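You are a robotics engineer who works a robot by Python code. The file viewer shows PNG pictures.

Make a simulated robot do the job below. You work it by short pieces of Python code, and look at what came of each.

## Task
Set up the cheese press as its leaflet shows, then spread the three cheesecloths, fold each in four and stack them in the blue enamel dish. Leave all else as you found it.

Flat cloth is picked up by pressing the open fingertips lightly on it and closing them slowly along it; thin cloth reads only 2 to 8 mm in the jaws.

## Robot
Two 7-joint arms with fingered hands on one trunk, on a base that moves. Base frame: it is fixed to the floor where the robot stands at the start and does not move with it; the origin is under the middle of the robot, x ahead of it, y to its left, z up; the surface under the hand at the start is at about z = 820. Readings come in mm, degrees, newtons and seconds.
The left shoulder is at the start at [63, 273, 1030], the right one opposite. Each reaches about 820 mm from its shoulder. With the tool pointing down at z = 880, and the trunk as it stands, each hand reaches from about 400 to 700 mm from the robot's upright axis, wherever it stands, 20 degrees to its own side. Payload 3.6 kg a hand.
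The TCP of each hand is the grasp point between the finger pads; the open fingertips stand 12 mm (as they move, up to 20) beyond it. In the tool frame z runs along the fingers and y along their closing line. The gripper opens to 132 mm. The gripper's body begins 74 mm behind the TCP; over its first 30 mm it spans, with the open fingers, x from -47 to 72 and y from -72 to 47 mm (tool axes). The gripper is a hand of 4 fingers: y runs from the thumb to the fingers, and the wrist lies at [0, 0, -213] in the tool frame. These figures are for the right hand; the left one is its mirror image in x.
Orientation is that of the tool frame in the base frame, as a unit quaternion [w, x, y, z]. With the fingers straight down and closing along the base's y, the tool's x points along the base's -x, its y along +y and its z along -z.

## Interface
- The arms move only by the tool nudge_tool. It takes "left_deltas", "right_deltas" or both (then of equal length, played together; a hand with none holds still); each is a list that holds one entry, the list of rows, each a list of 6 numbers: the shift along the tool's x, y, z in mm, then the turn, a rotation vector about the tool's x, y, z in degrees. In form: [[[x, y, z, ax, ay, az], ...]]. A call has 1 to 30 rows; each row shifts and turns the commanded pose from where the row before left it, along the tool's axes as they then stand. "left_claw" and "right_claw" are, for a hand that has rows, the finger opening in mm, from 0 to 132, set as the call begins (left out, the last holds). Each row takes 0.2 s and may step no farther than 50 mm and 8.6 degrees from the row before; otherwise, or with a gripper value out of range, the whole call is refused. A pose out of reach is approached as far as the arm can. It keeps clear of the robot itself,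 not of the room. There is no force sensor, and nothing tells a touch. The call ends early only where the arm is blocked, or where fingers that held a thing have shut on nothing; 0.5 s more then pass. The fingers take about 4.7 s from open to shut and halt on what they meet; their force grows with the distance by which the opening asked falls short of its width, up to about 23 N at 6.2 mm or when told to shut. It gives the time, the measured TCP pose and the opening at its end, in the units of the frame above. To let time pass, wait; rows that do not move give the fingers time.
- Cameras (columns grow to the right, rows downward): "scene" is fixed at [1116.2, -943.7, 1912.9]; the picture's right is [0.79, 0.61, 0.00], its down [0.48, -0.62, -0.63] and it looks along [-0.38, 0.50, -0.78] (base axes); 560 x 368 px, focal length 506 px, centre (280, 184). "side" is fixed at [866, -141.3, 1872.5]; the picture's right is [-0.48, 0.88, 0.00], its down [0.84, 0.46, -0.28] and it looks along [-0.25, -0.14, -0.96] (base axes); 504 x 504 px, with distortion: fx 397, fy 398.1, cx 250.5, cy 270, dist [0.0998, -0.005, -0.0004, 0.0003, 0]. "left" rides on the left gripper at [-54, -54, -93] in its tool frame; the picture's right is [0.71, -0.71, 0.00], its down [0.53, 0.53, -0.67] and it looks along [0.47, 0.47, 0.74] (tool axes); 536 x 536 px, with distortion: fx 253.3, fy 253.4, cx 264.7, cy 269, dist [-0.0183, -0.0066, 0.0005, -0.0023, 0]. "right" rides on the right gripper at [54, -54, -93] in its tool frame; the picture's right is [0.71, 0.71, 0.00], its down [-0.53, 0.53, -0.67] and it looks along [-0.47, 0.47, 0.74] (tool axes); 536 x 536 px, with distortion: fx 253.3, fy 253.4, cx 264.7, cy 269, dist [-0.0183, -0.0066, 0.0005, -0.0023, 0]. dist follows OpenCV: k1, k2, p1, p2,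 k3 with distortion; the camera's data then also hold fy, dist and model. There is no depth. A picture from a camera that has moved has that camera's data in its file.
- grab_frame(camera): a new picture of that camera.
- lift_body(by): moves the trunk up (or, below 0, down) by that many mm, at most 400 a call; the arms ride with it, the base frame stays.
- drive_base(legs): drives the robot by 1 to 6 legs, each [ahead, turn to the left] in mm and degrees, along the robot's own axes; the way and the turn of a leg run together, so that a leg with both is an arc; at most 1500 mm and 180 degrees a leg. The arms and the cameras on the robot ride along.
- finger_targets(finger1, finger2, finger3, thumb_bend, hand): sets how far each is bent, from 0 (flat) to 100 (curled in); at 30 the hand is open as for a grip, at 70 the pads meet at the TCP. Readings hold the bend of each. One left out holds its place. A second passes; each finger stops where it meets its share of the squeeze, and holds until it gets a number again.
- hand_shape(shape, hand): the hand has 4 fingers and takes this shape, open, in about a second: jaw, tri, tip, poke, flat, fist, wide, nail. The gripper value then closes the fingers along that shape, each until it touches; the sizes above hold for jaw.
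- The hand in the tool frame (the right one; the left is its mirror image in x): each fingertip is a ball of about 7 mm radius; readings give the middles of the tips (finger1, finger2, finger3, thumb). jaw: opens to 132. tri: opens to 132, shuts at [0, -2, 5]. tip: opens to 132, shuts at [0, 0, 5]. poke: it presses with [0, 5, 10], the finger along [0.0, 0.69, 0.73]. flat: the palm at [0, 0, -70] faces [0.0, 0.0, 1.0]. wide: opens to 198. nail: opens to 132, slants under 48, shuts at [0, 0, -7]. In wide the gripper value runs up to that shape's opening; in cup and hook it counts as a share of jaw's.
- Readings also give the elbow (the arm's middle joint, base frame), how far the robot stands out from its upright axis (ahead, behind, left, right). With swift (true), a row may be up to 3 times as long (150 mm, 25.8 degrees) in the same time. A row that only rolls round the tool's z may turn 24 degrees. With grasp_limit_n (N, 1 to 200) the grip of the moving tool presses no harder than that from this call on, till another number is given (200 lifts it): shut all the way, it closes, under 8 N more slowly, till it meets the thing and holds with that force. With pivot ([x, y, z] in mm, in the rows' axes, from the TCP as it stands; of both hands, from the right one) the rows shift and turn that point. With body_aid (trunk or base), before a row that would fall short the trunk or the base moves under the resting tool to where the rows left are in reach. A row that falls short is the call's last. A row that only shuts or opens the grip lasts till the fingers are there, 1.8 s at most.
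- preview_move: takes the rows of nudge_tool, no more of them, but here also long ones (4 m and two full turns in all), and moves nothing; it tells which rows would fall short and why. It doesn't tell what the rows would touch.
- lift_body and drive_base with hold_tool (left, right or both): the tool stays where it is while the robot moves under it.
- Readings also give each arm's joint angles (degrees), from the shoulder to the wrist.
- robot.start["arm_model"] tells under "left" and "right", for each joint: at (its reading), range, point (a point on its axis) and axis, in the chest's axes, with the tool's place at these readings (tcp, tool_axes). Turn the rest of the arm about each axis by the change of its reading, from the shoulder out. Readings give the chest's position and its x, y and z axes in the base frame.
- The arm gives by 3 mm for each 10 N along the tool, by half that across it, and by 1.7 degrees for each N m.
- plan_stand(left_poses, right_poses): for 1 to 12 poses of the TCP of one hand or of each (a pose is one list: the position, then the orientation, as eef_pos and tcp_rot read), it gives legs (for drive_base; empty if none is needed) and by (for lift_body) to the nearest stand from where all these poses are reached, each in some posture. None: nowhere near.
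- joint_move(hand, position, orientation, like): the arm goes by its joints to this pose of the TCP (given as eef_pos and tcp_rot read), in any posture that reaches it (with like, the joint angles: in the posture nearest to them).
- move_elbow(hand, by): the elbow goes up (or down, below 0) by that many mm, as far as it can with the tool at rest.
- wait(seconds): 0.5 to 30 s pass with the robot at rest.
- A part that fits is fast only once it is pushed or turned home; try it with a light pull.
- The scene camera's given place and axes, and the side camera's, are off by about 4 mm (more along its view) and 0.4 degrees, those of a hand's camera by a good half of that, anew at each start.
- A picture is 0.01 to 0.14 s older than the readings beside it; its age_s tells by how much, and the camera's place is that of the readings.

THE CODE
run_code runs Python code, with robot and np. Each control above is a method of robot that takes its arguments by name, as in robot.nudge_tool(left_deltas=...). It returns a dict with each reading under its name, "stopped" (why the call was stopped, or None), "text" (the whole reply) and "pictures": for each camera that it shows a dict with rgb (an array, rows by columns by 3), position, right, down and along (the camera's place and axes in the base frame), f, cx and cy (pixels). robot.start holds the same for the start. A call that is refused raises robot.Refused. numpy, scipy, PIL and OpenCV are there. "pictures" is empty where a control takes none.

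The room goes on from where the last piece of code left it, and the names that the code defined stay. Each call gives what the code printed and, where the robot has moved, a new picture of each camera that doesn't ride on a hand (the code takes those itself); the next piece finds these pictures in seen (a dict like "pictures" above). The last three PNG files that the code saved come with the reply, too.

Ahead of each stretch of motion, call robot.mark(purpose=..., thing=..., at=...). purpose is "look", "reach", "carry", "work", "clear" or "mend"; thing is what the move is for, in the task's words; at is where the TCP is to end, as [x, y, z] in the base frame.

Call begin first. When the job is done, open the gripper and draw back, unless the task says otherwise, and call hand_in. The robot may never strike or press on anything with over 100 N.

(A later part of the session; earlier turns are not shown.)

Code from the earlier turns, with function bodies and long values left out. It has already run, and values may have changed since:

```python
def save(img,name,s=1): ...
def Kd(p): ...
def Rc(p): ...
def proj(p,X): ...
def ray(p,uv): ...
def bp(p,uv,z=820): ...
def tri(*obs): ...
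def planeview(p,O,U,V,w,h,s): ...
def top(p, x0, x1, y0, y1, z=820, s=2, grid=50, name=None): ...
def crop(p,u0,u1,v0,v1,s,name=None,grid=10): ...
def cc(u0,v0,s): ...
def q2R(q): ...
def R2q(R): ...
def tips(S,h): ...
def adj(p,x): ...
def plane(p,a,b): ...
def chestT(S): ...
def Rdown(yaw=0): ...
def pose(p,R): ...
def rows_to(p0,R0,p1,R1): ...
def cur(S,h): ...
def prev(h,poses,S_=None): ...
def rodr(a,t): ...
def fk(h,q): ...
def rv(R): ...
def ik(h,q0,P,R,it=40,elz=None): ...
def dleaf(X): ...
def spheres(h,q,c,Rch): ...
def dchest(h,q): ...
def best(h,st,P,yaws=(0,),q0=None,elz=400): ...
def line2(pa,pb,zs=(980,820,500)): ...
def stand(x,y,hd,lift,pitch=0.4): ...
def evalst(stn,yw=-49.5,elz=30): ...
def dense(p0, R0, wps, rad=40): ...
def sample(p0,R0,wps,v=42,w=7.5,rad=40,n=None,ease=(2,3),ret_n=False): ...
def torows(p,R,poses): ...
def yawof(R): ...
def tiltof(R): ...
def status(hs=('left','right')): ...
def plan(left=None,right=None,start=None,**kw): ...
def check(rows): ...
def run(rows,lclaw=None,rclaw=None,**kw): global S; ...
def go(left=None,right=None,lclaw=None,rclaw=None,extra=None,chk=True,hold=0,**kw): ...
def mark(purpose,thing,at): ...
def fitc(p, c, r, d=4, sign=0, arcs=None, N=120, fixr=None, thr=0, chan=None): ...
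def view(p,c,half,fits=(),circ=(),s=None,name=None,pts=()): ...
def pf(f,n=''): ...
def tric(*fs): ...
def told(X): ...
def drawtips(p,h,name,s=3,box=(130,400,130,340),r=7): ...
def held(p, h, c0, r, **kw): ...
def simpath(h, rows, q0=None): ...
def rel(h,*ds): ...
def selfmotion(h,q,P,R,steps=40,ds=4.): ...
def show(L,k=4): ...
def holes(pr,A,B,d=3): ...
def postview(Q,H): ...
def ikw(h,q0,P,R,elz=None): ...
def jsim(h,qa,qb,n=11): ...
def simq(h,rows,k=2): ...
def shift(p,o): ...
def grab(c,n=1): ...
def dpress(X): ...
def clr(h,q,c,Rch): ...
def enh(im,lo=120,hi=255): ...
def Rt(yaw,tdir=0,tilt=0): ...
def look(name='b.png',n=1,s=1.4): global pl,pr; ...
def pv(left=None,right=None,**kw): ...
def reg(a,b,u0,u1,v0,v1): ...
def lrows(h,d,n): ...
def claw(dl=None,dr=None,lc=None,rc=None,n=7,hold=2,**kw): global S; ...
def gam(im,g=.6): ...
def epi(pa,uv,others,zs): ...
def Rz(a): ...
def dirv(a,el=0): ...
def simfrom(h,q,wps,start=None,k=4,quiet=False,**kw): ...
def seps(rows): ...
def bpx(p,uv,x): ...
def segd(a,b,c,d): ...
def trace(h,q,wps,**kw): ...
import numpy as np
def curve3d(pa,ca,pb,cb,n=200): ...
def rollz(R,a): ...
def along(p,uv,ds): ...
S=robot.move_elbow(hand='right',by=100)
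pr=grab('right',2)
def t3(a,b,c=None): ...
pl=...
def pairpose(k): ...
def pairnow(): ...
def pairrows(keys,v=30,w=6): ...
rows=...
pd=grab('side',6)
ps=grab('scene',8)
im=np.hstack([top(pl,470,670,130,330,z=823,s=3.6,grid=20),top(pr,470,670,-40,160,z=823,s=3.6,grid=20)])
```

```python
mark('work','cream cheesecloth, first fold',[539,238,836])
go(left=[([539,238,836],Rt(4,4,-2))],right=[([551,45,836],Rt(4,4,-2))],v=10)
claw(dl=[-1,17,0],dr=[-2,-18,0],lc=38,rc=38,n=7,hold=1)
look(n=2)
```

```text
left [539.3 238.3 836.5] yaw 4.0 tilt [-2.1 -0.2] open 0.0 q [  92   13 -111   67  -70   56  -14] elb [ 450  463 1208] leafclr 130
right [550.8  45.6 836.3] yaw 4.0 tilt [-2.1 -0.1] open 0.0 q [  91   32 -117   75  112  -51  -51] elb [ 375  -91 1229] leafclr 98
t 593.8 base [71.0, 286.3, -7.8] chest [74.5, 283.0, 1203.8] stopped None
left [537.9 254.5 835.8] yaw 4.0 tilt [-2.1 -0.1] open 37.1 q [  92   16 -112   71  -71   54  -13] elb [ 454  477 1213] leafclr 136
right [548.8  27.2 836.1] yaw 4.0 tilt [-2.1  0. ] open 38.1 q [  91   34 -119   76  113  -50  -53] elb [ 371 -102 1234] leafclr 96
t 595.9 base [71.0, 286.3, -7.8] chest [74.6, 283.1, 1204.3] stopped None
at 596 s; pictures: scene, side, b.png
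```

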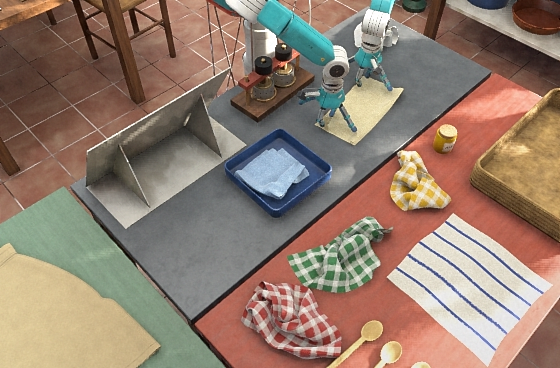

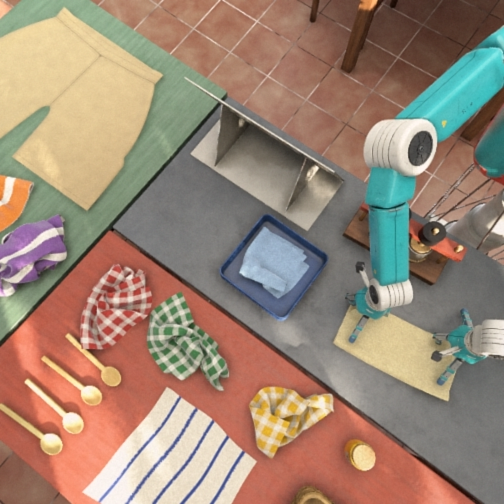

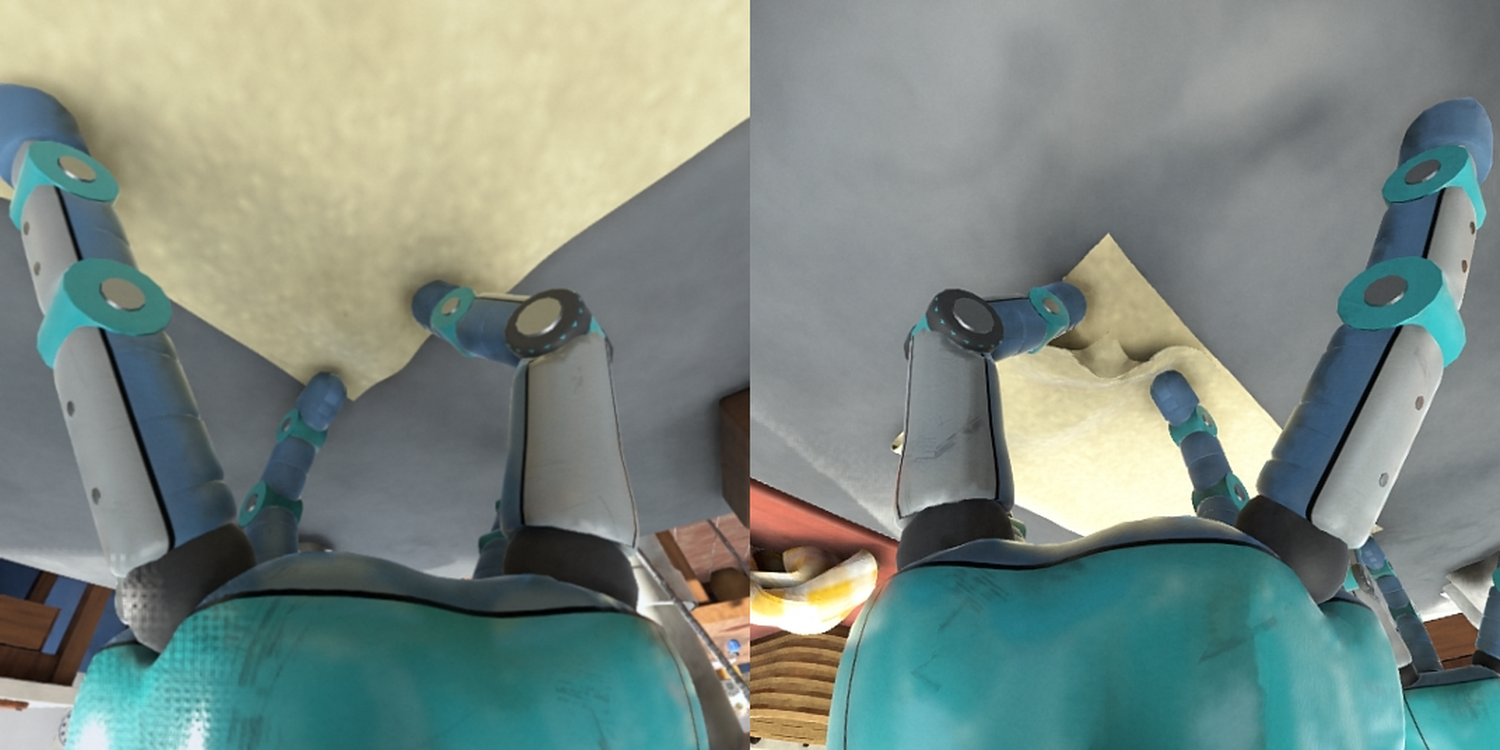

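```python
pr=grab('right',4);pd=grab('side',8);ps=grab('scene',8)
top(pr,500,620,-30,90,z=825,s=8,grid=10,name='a.png')
crop(pr,160,350,150,330,6,'b.png')
save(np.hstack([crop(ps,305,355,100,150,12),crop(pd,330,380,285,335,12)]),'c.png')
print(np.round(tips(S,'right'),1))
```

```text
[[452.9  20.7 850. ]
 [546.7  53.5 830.4]
 [641.5  33.6 839.9]
 [550.8   0.9 830.4]]
at 596 s; pictures: a.png, b.png, c.png
```

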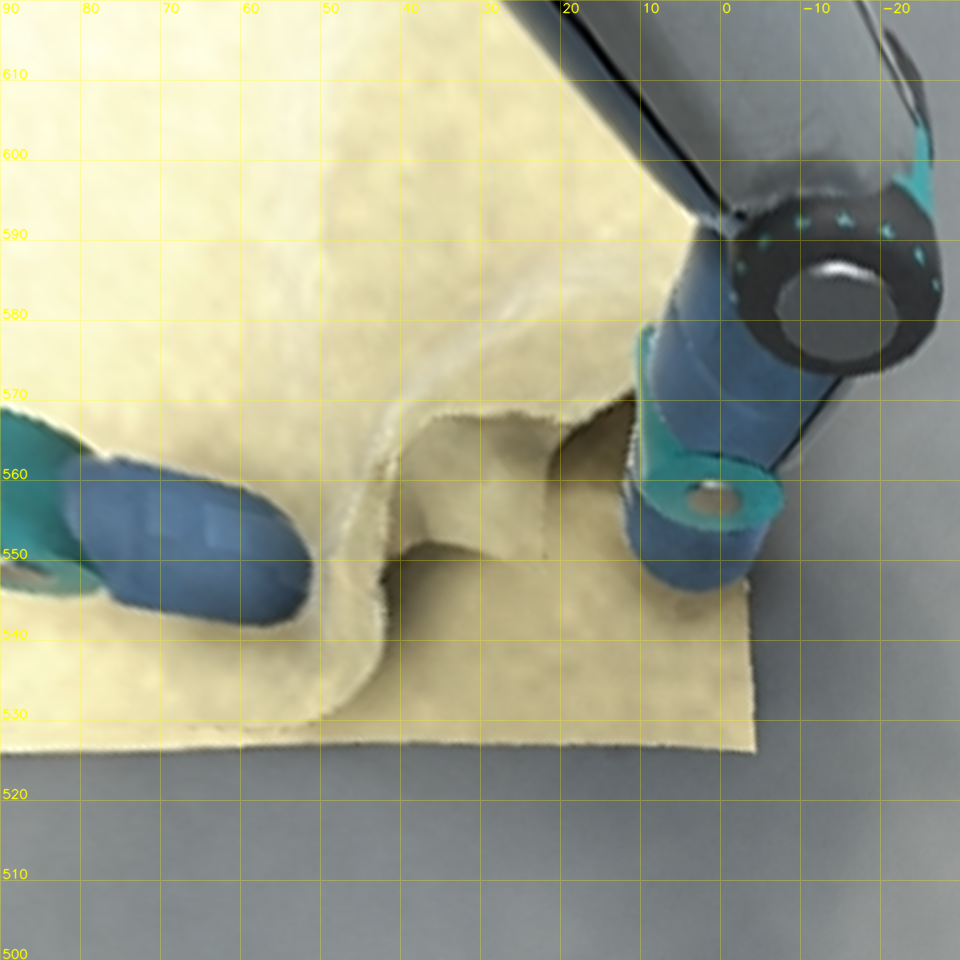

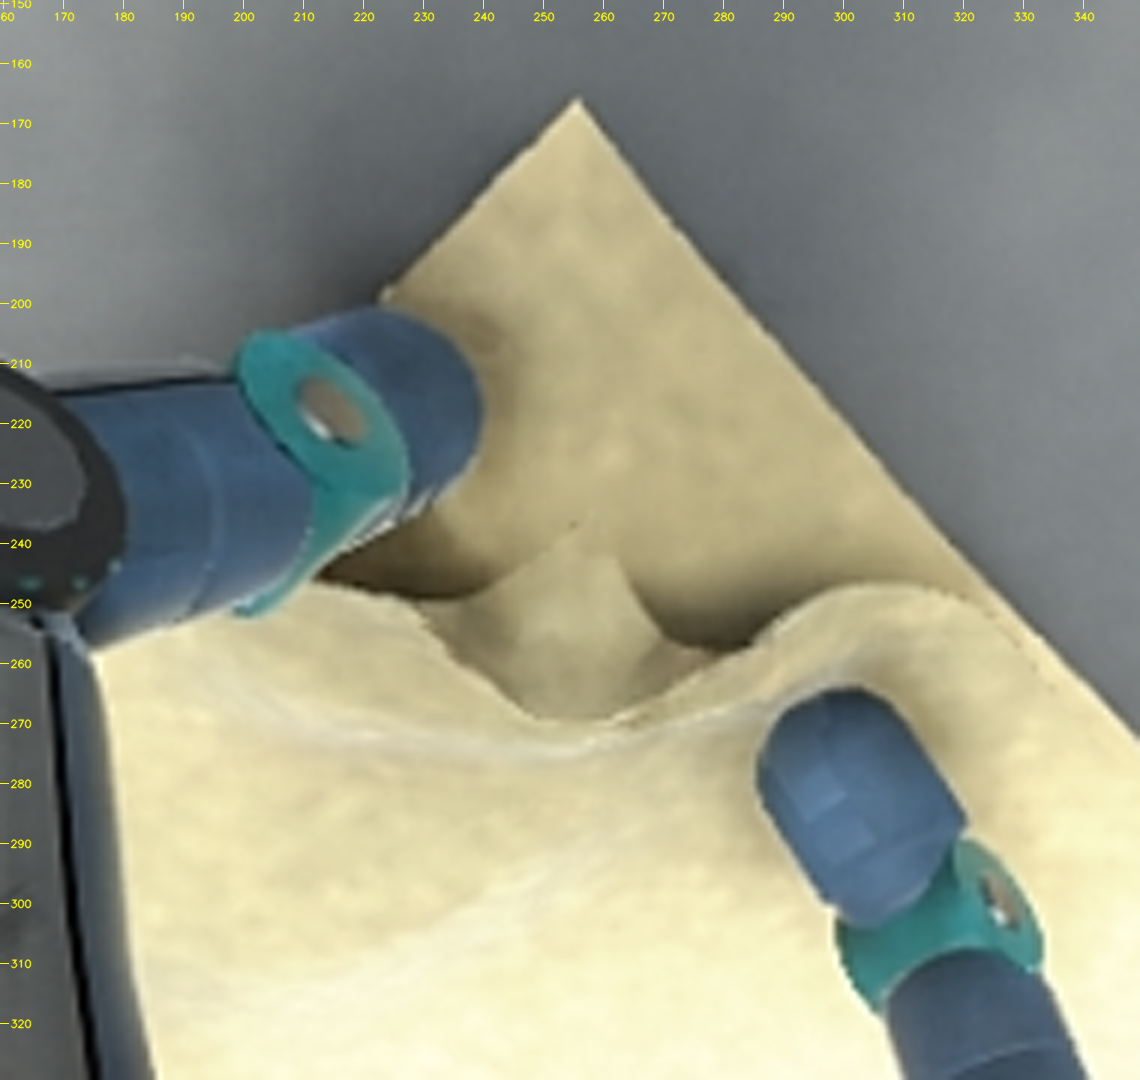

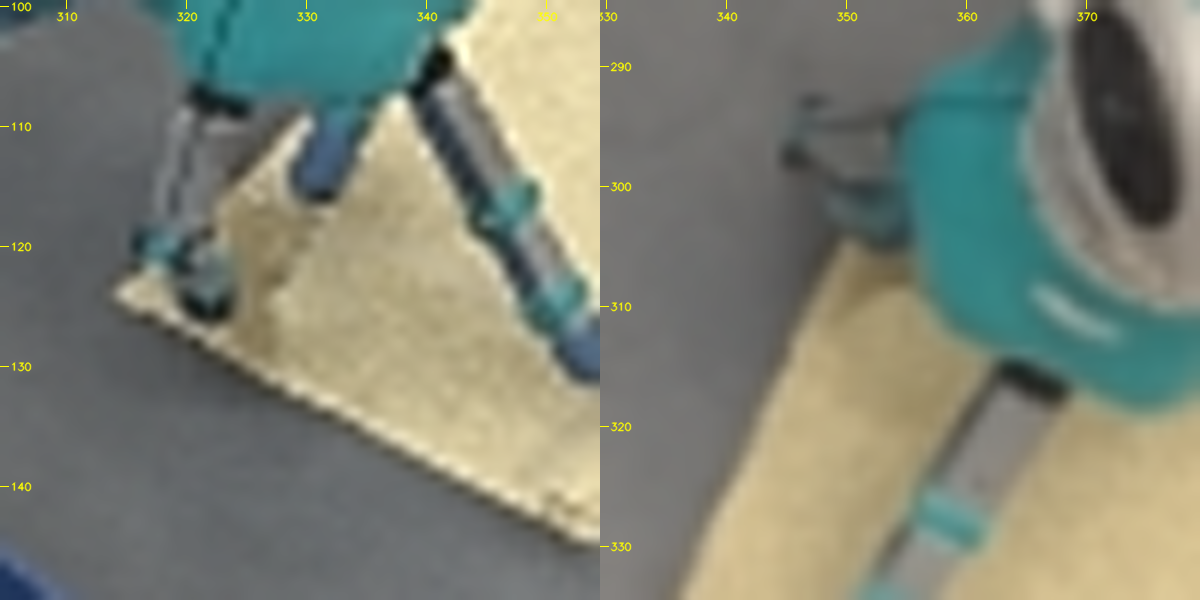

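```python
mark('reach','cream cheesecloth, second fold',[601,139,885])
go(left=[([537,258,885],Rdown(4),20),([530,390,950],Rdown(4))],right=[([551,32,885],Rdown(4),20),([601,139,885],Rdown(2))],rclaw=42,v=26)
look(n=3); pd=grab('side',6); ps=grab('scene',8)
top(ps,460,740,-60,360,z=824,s=2.4,name='a.png')
top(pd,460,740,-60,360,z=824,s=2.4,name='c.png')
```

```text
left [529.8 390.9 949.1] yaw 3.9 tilt [ 0.  -0.1] open 37.9 q [ 106   46 -115  104  -74   54  -11] elb [ 440  614 1327] leafclr 227
right [600.4 139.4 884.7] yaw 2.1 tilt [-0.2 -0.2] open 41.6 q [  95   18 -112   57  117  -61  -50] elb [ 389  -11 1228] leafclr 148
t 598.5 base [71.0, 286.3, -7.8] chest [74.8, 282.9, 1203.3] stopped None
at 599 s; pictures: scene, side, b.png, a.png, c.png
```

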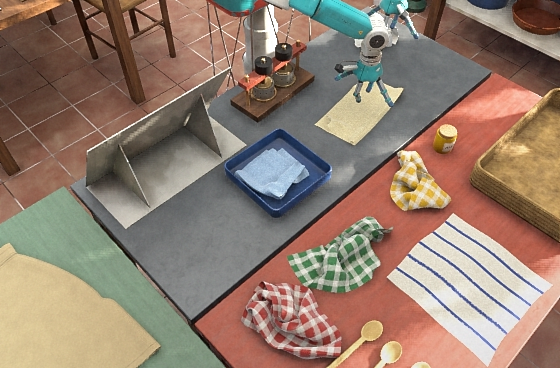

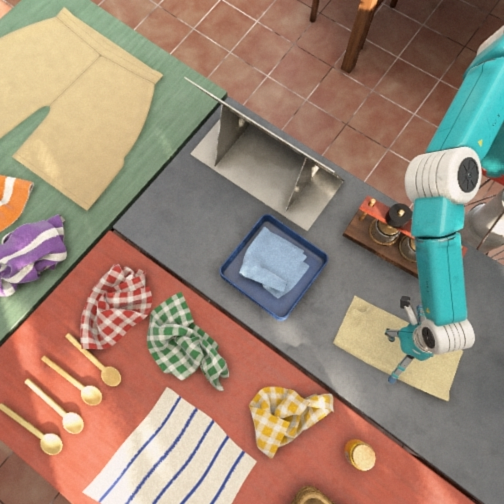

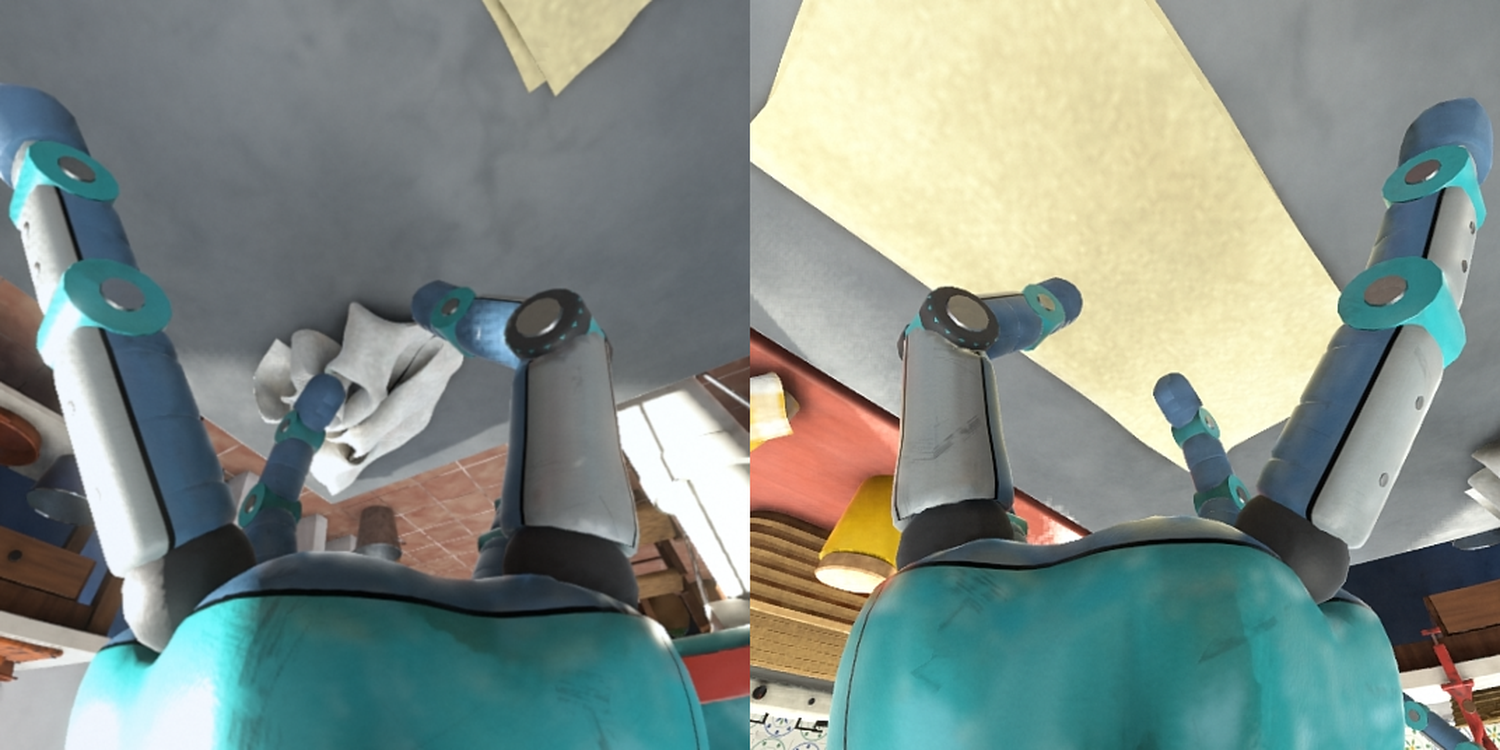

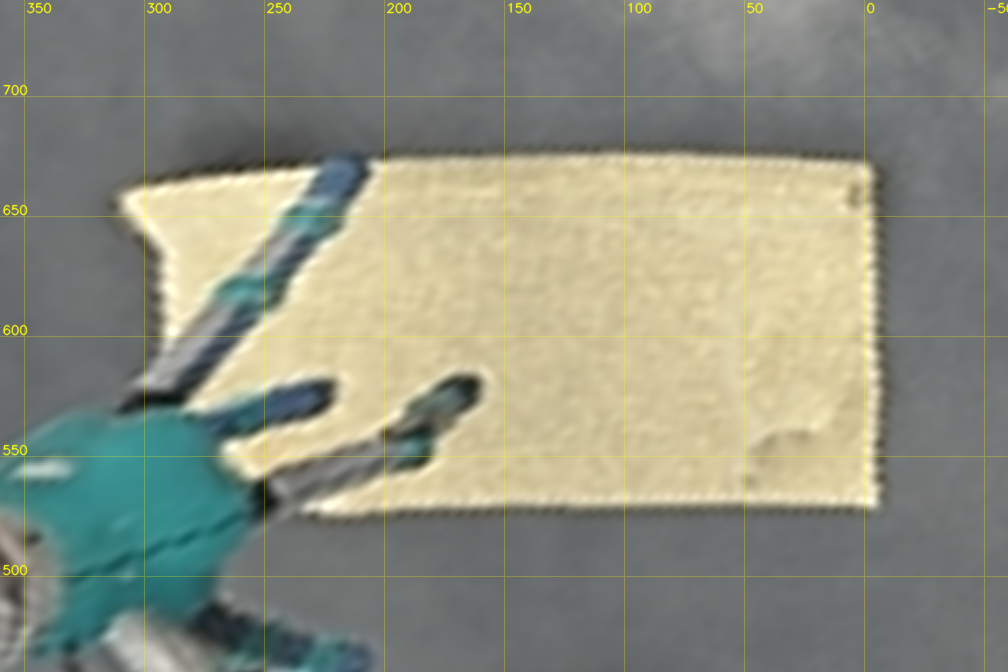

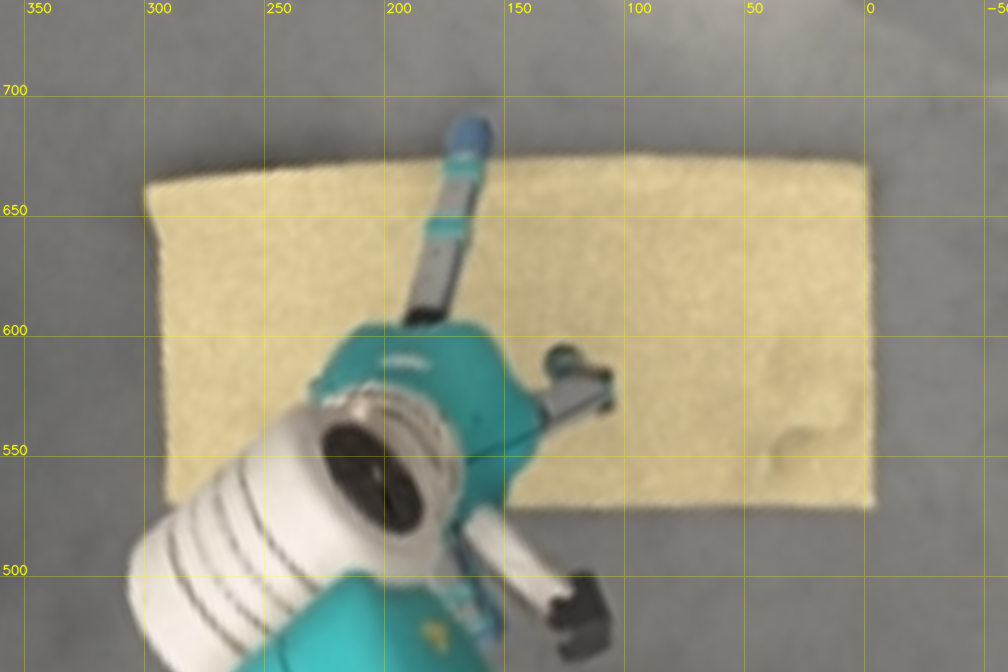

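```python
mark('reach','cream cheesecloth, second fold',[602,140,832])
go(right=[([602,140,832],Rdown(2))],v=18)
claw(dr=[0,0,0],rc=0,n=1,hold=0)
look(n=3); pd=grab('side',6); ps=grab('scene',8)
top(ps,460,740,-60,360,z=824,s=2.4,name='a.png')
top(pd,460,740,-60,360,z=824,s=2.4,name='c.png')
```

```text
right [602.4 140.5 833.4] yaw 2.1 tilt [ 0.5 -0.2] open 42.1 q [  89   13 -113   50  116  -58  -53] elb [ 388    3 1188] leafclr 133
t 600.0 base [71.0, 286.3, -7.8] chest [74.5, 283.1, 1203.1] stopped None
right [602.7 139.1 832.5] yaw 2.1 tilt [ 0.5 -0.2] open 1.8 q [  89   13 -113   50  116  -58  -53] elb [ 388    2 1188] leafclr 132
t 602.3 base [71.0, 286.3, -7.8] chest [74.5, 283.0, 1203.1] stopped None
at 602 s; pictures: scene, side, b.png, a.png, c.png
```

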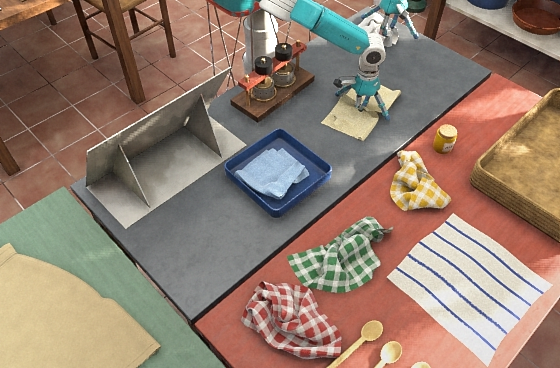

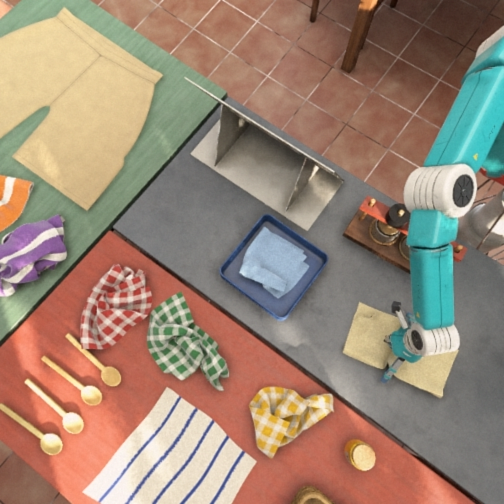

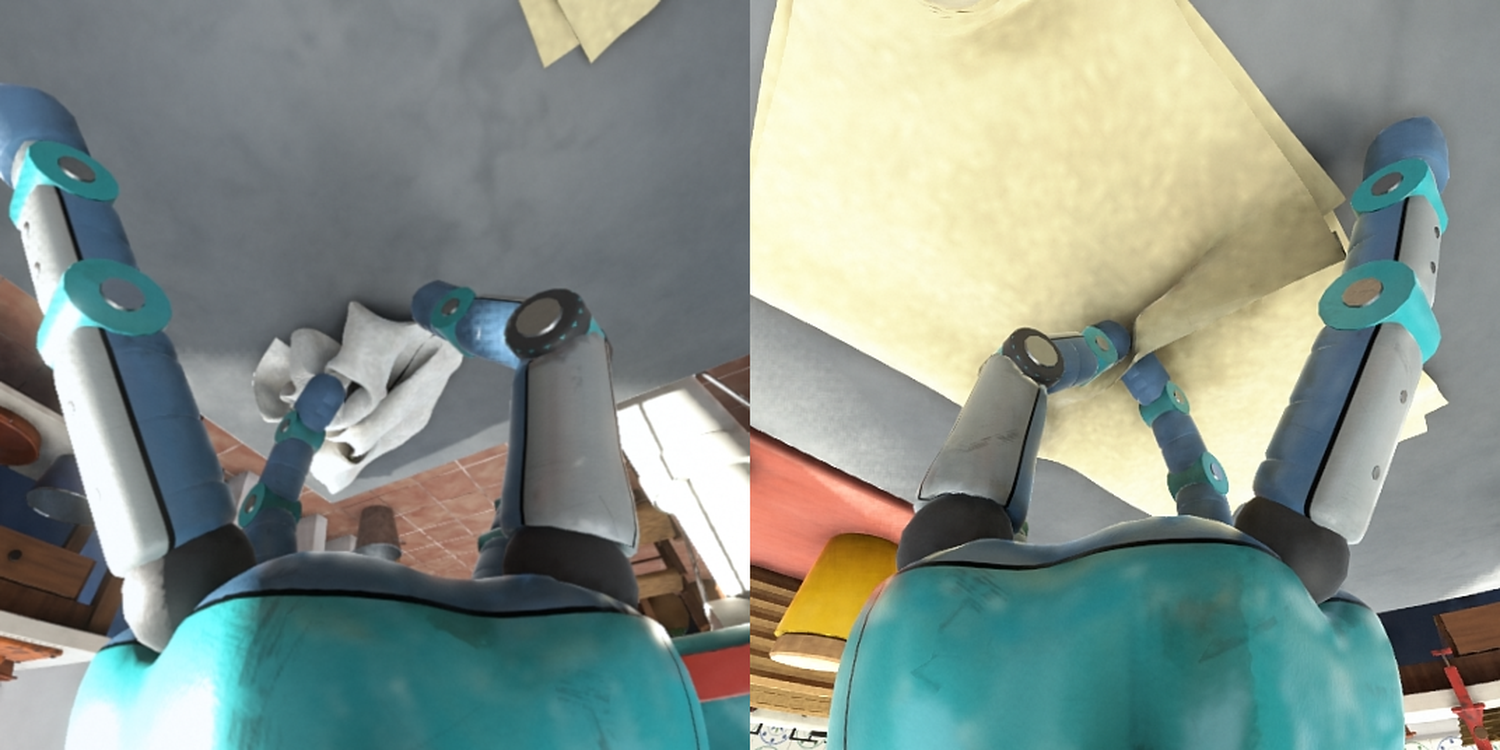

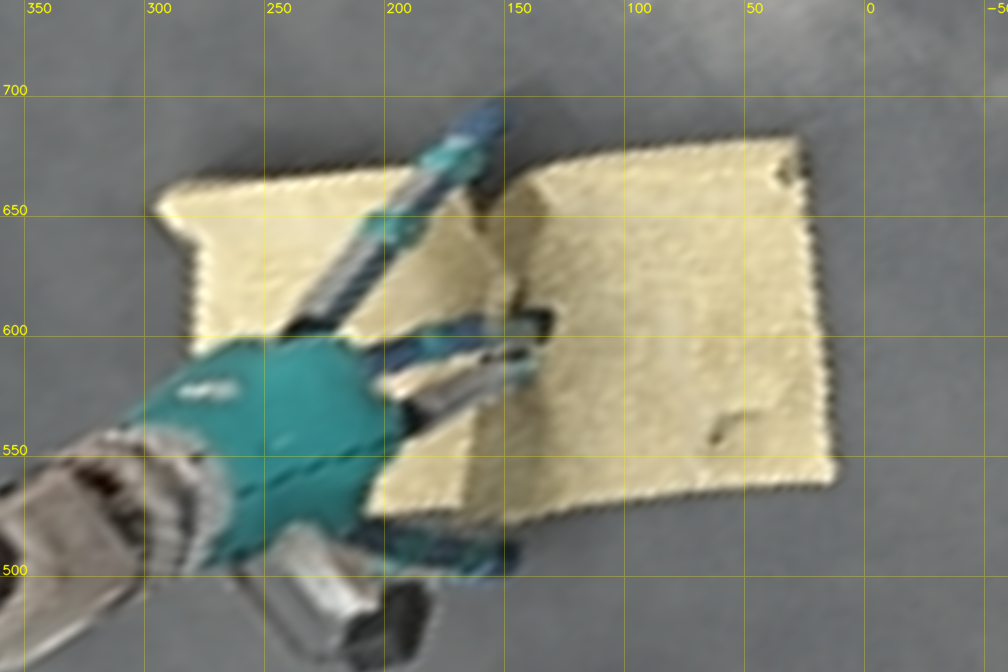

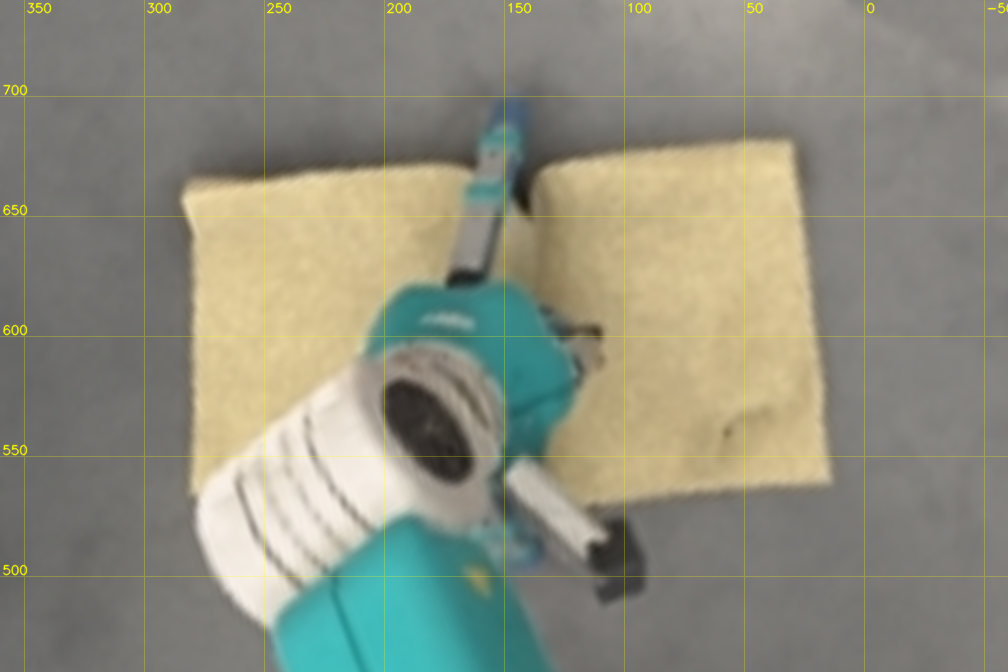

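```python
mark('carry','cream cheesecloth into the blue enamel dish',[565,-30,990])
go(right=[([600,135,995],Rdown(0),45),([565,-30,990],Rdown(-7))],v=20)
pr=grab('right',3); pd=grab('side',6); ps=grab('scene',8)
crop(ps,270,370,50,160,9,'a.png')
crop(pd,300,400,250,340,9,'c.png')
crop(pr,140,420,40,340,3.6,'b.png',grid=20)
```

```text
right [564.7 -30.2 989.7] yaw -7.1 tilt [-0.1 -0.1] open 1.6 q [ 105   50 -116   83  118  -62  -50] elb [ 330 -151 1325] leafclr 141
t 606.4 base [71.0, 286.3, -7.8] chest [74.6, 282.9, 1203.5] stopped None
at 607 s; pictures: scene, side, a.png, c.png, b.png
```

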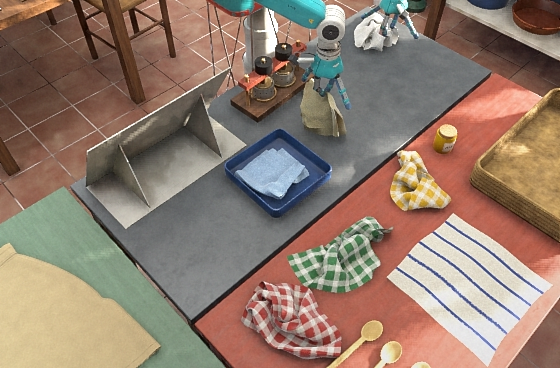

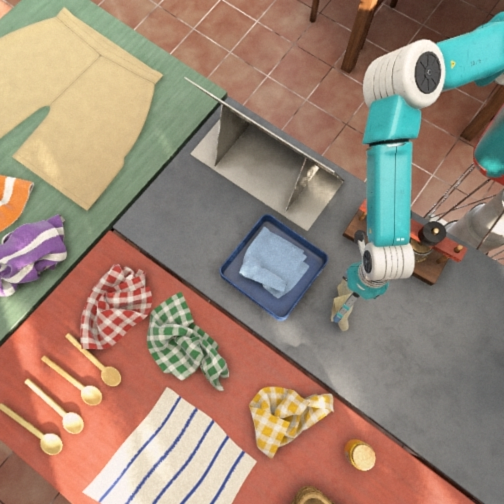

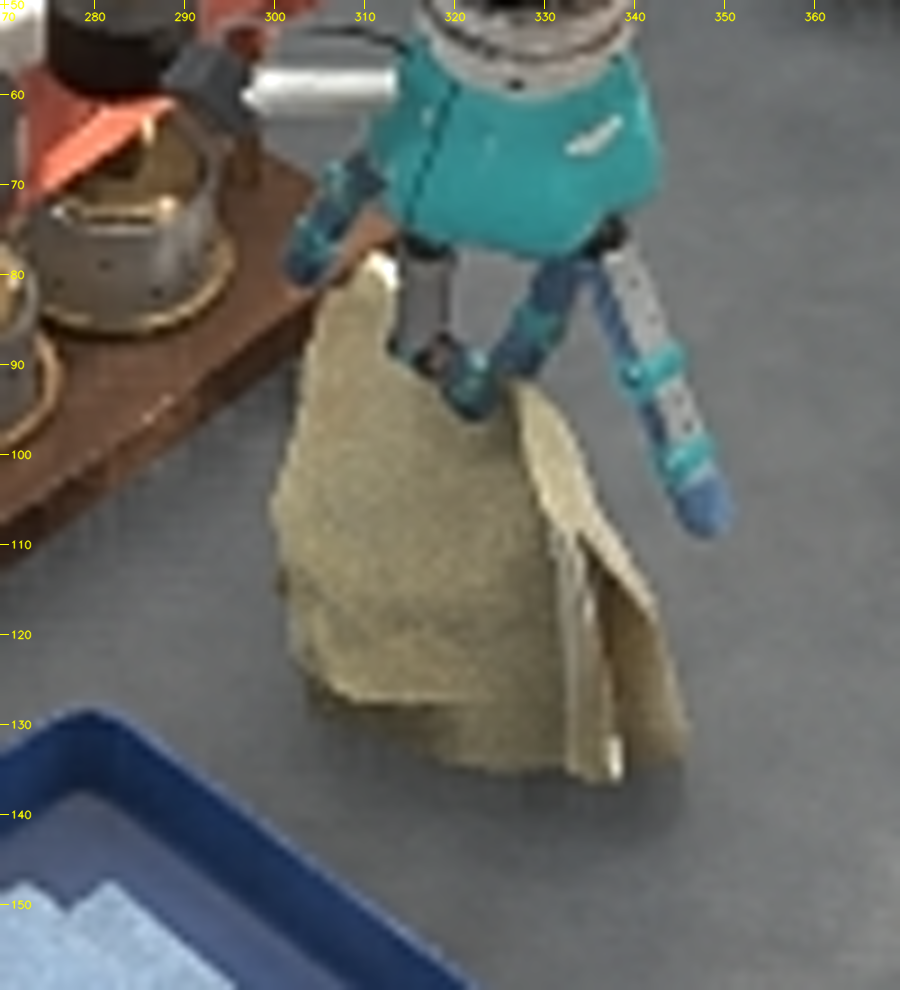

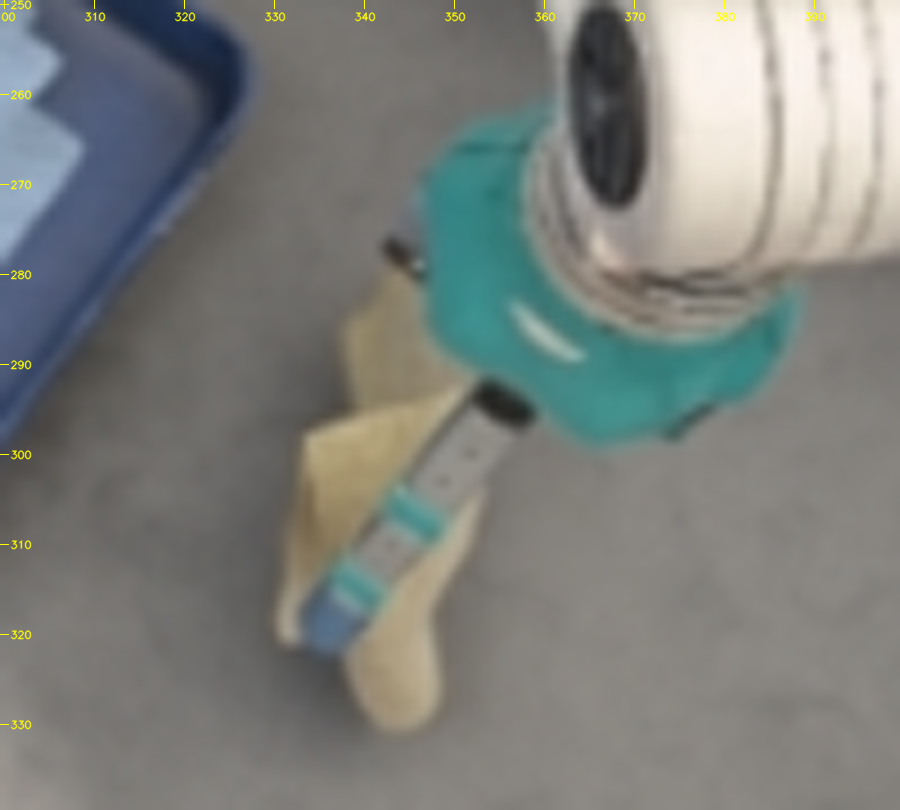

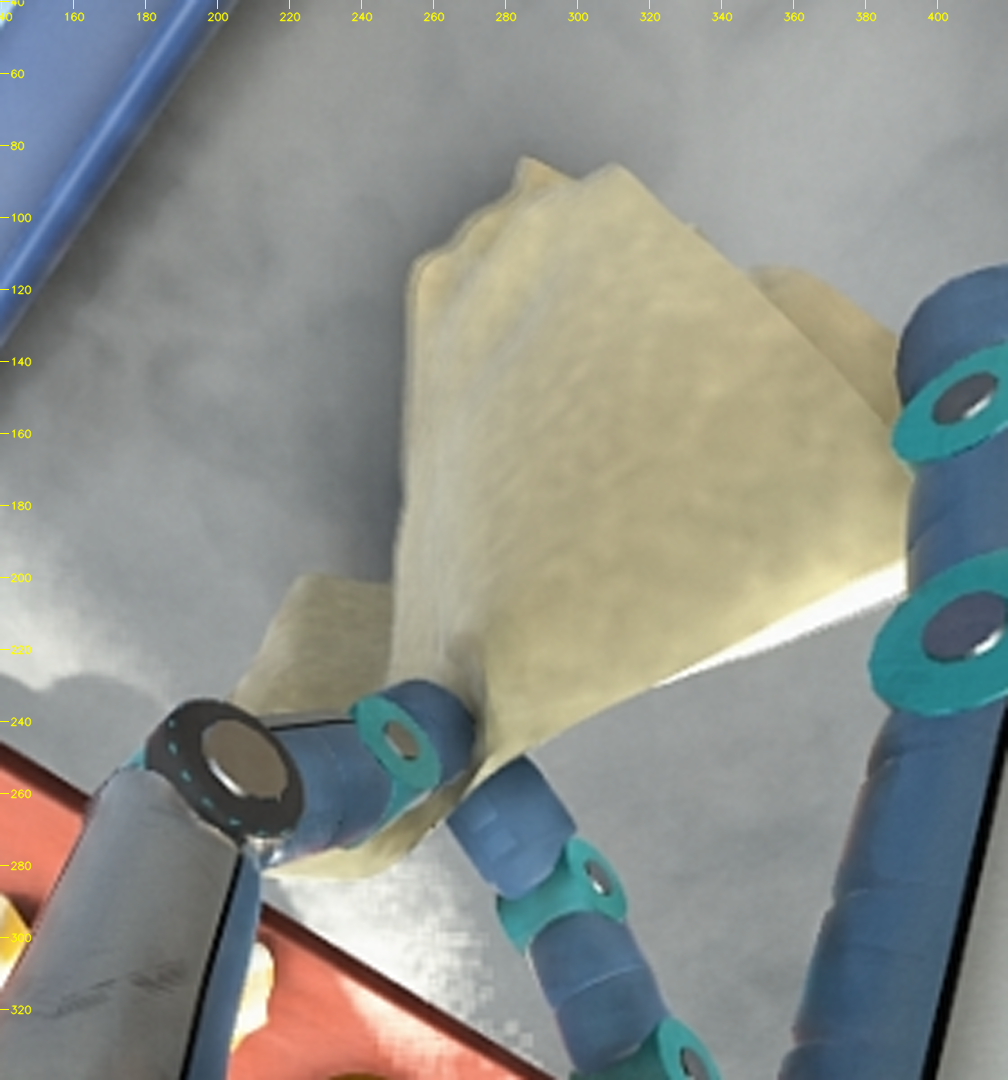

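```python
def T(*L):
    X,e=tri(*L);print(np.round(X),np.round(e,1).tolist())
T((ps,(338,136)),(pd,(331,321)))
T((ps,(346,133)),(pd,(345,330.5)))
T((pd,(333.5,297.5)),(pr,(254,112)))
T((ps,(308,127)),(pr,(254,112)))
T((ps,(318,127.5)),(pr,(254,112)))
T((ps,(303,123)),(pr,(286,83)))
T((ps,(301,115)),(pr,(311,86)))
T((ps,(322,135)),(pr,(223,200)))
for X in ([540,-70,880],[540,-70,860]): print(proj(ps,np.array(X,float)))
```

```text
[630. -32. 859.] [[-0.1, -0.0], [-0.0, 0.1]]
[631.  12. 837.] [[-0.3, -0.1], [-0.1, 0.4]]
[551. -51. 787.] [[-1.2, -0.6], [2.9, 2.6]]
[541. -59. 860.] [[-0.6, 0.1], [0.3, 2.7]]
[553. -49. 854.] [[-5.4, 0.9], [1.6, 22.3]]
[513. -49. 852.] [[-1.3, 0.1], [-0.1, 6.4]]
[501. -38. 869.] [[-0.3, 0.1], [-0.1, 1.5]]
[602. -53. 871.] [[4.2, -2.2], [-5.2, -15.2]]
[305.24563479 124.29070527]
[304.93926666 129.2105892 ]
at 607 s; pictures: none, as the robot has not moved
```

```python
mark('carry','cream cheesecloth into the blue enamel dish',[559,-243,892])
go(right=[([563,-58,966],Rdown(-8),15),([561,-135,961],Rdown(-8),30),([560,-200,912],Rt(-8,-98,4),30),([559,-243,892],Rt(-8,-98,8))],v=15)
ps=grab('scene',4); pd=grab('side',4); pr=grab('right',2)
crop(ps,210,350,80,220,7,'a.png')
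crop(pd,210,350,200,340,7,'c.png')
save(pr['rgb'],'b.png',1.8)
```

```text
right [ 559.5 -242.   891. ] yaw -7.7 tilt [-1.  -7.4] open 1.6 q [  88   55 -121   62  116  -58  -75] elb [ 312 -201 1250] leafclr 59
t 611.2 base [71.0, 286.3, -7.8] chest [74.9, 283.0, 1204.0] stopped None
at 611 s; pictures: scene, side, a.png, c.png, b.png
```

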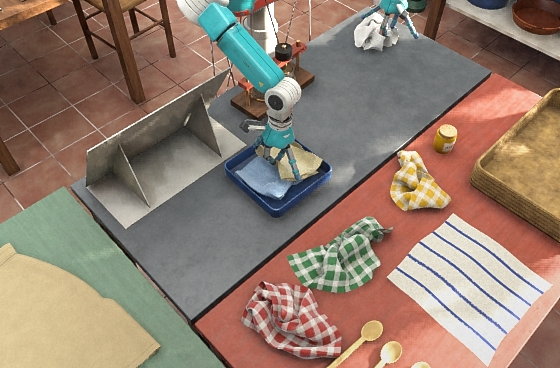

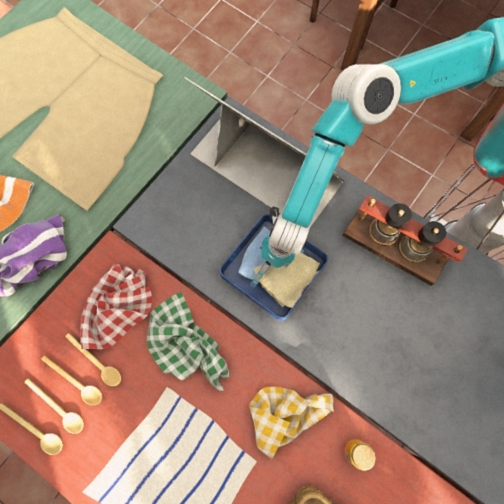

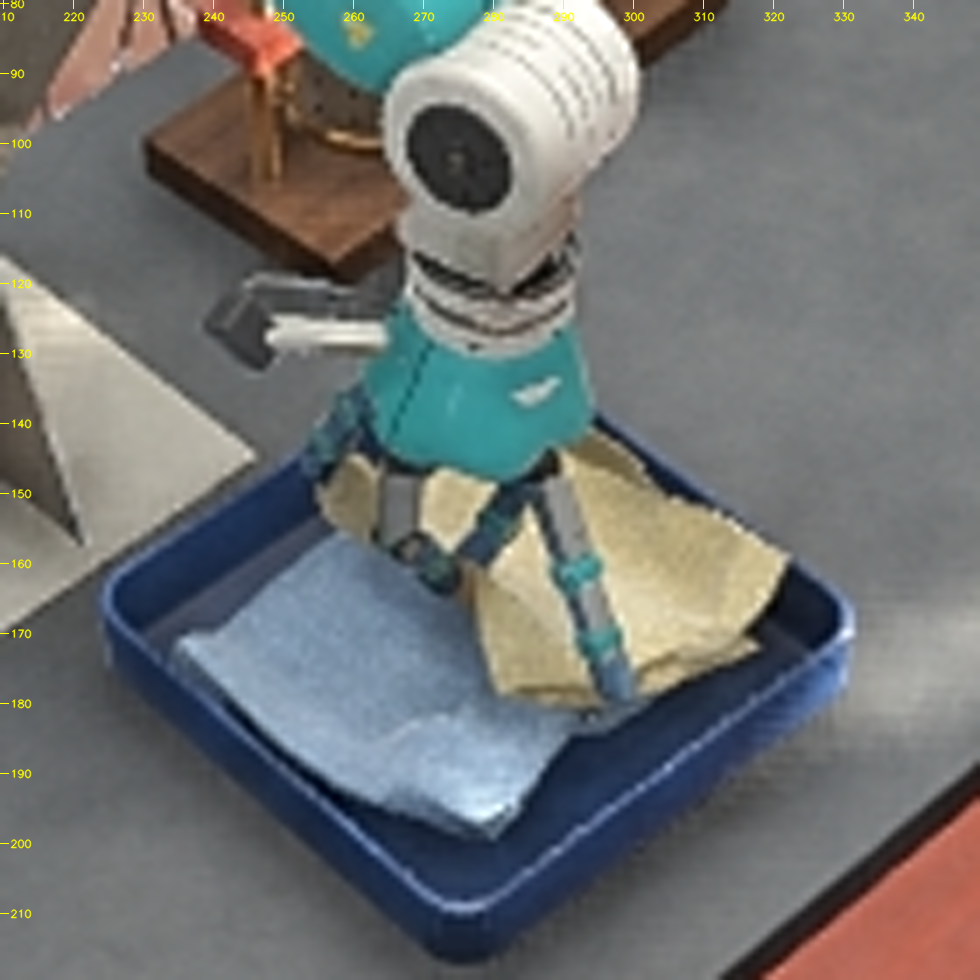

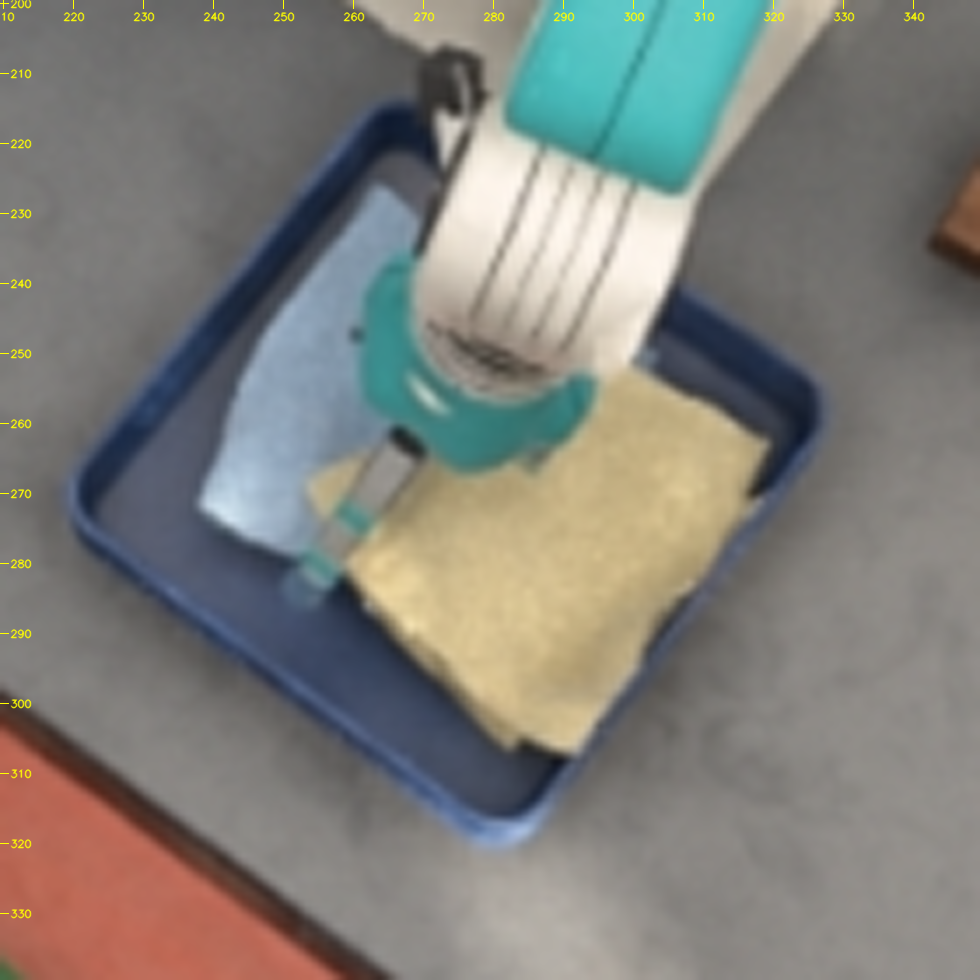

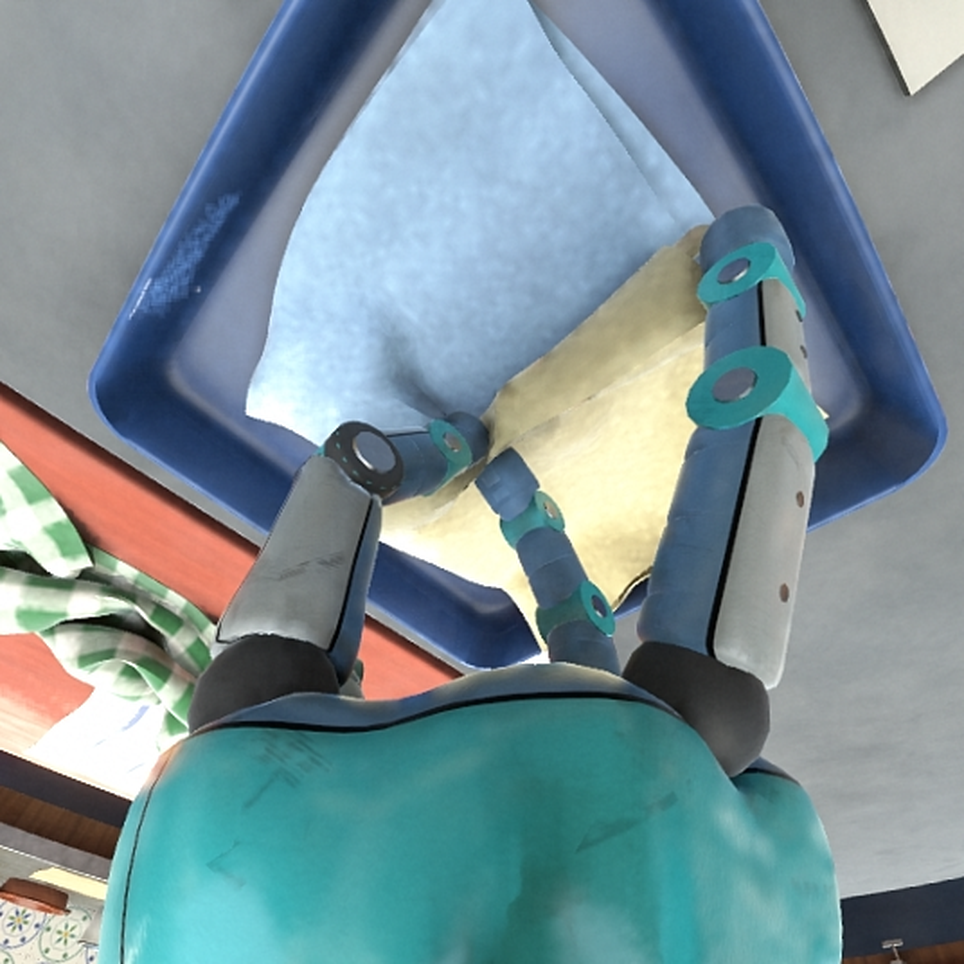

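```python
mark('carry','cream cheesecloth into the blue enamel dish',[552,-283,866])
go(right=[([556,-267,885],Rt(-8,-98,10),15),([552,-283,866],Rt(-8,-98,12))],v=10)
ps=grab('scene',4); pd=grab('side',4); pr=grab('right',2)
crop(ps,210,350,80,220,7,'a.png')
crop(pd,210,350,200,340,7,'c.png')
save(pr['rgb'],'b.png',1.8)
```

```text
right [ 551.7 -282.6  865.5] yaw -8.2 tilt [ -1.9 -11.8] open 1.6 q [  84   54 -121   56  113  -57  -77] elb [ 313 -202 1226] leafclr 38
t 613.1 base [71.0, 286.3, -7.8] chest [74.9, 283.0, 1203.8] stopped None
at 613 s; pictures: scene, side, a.png, c.png, b.png
```

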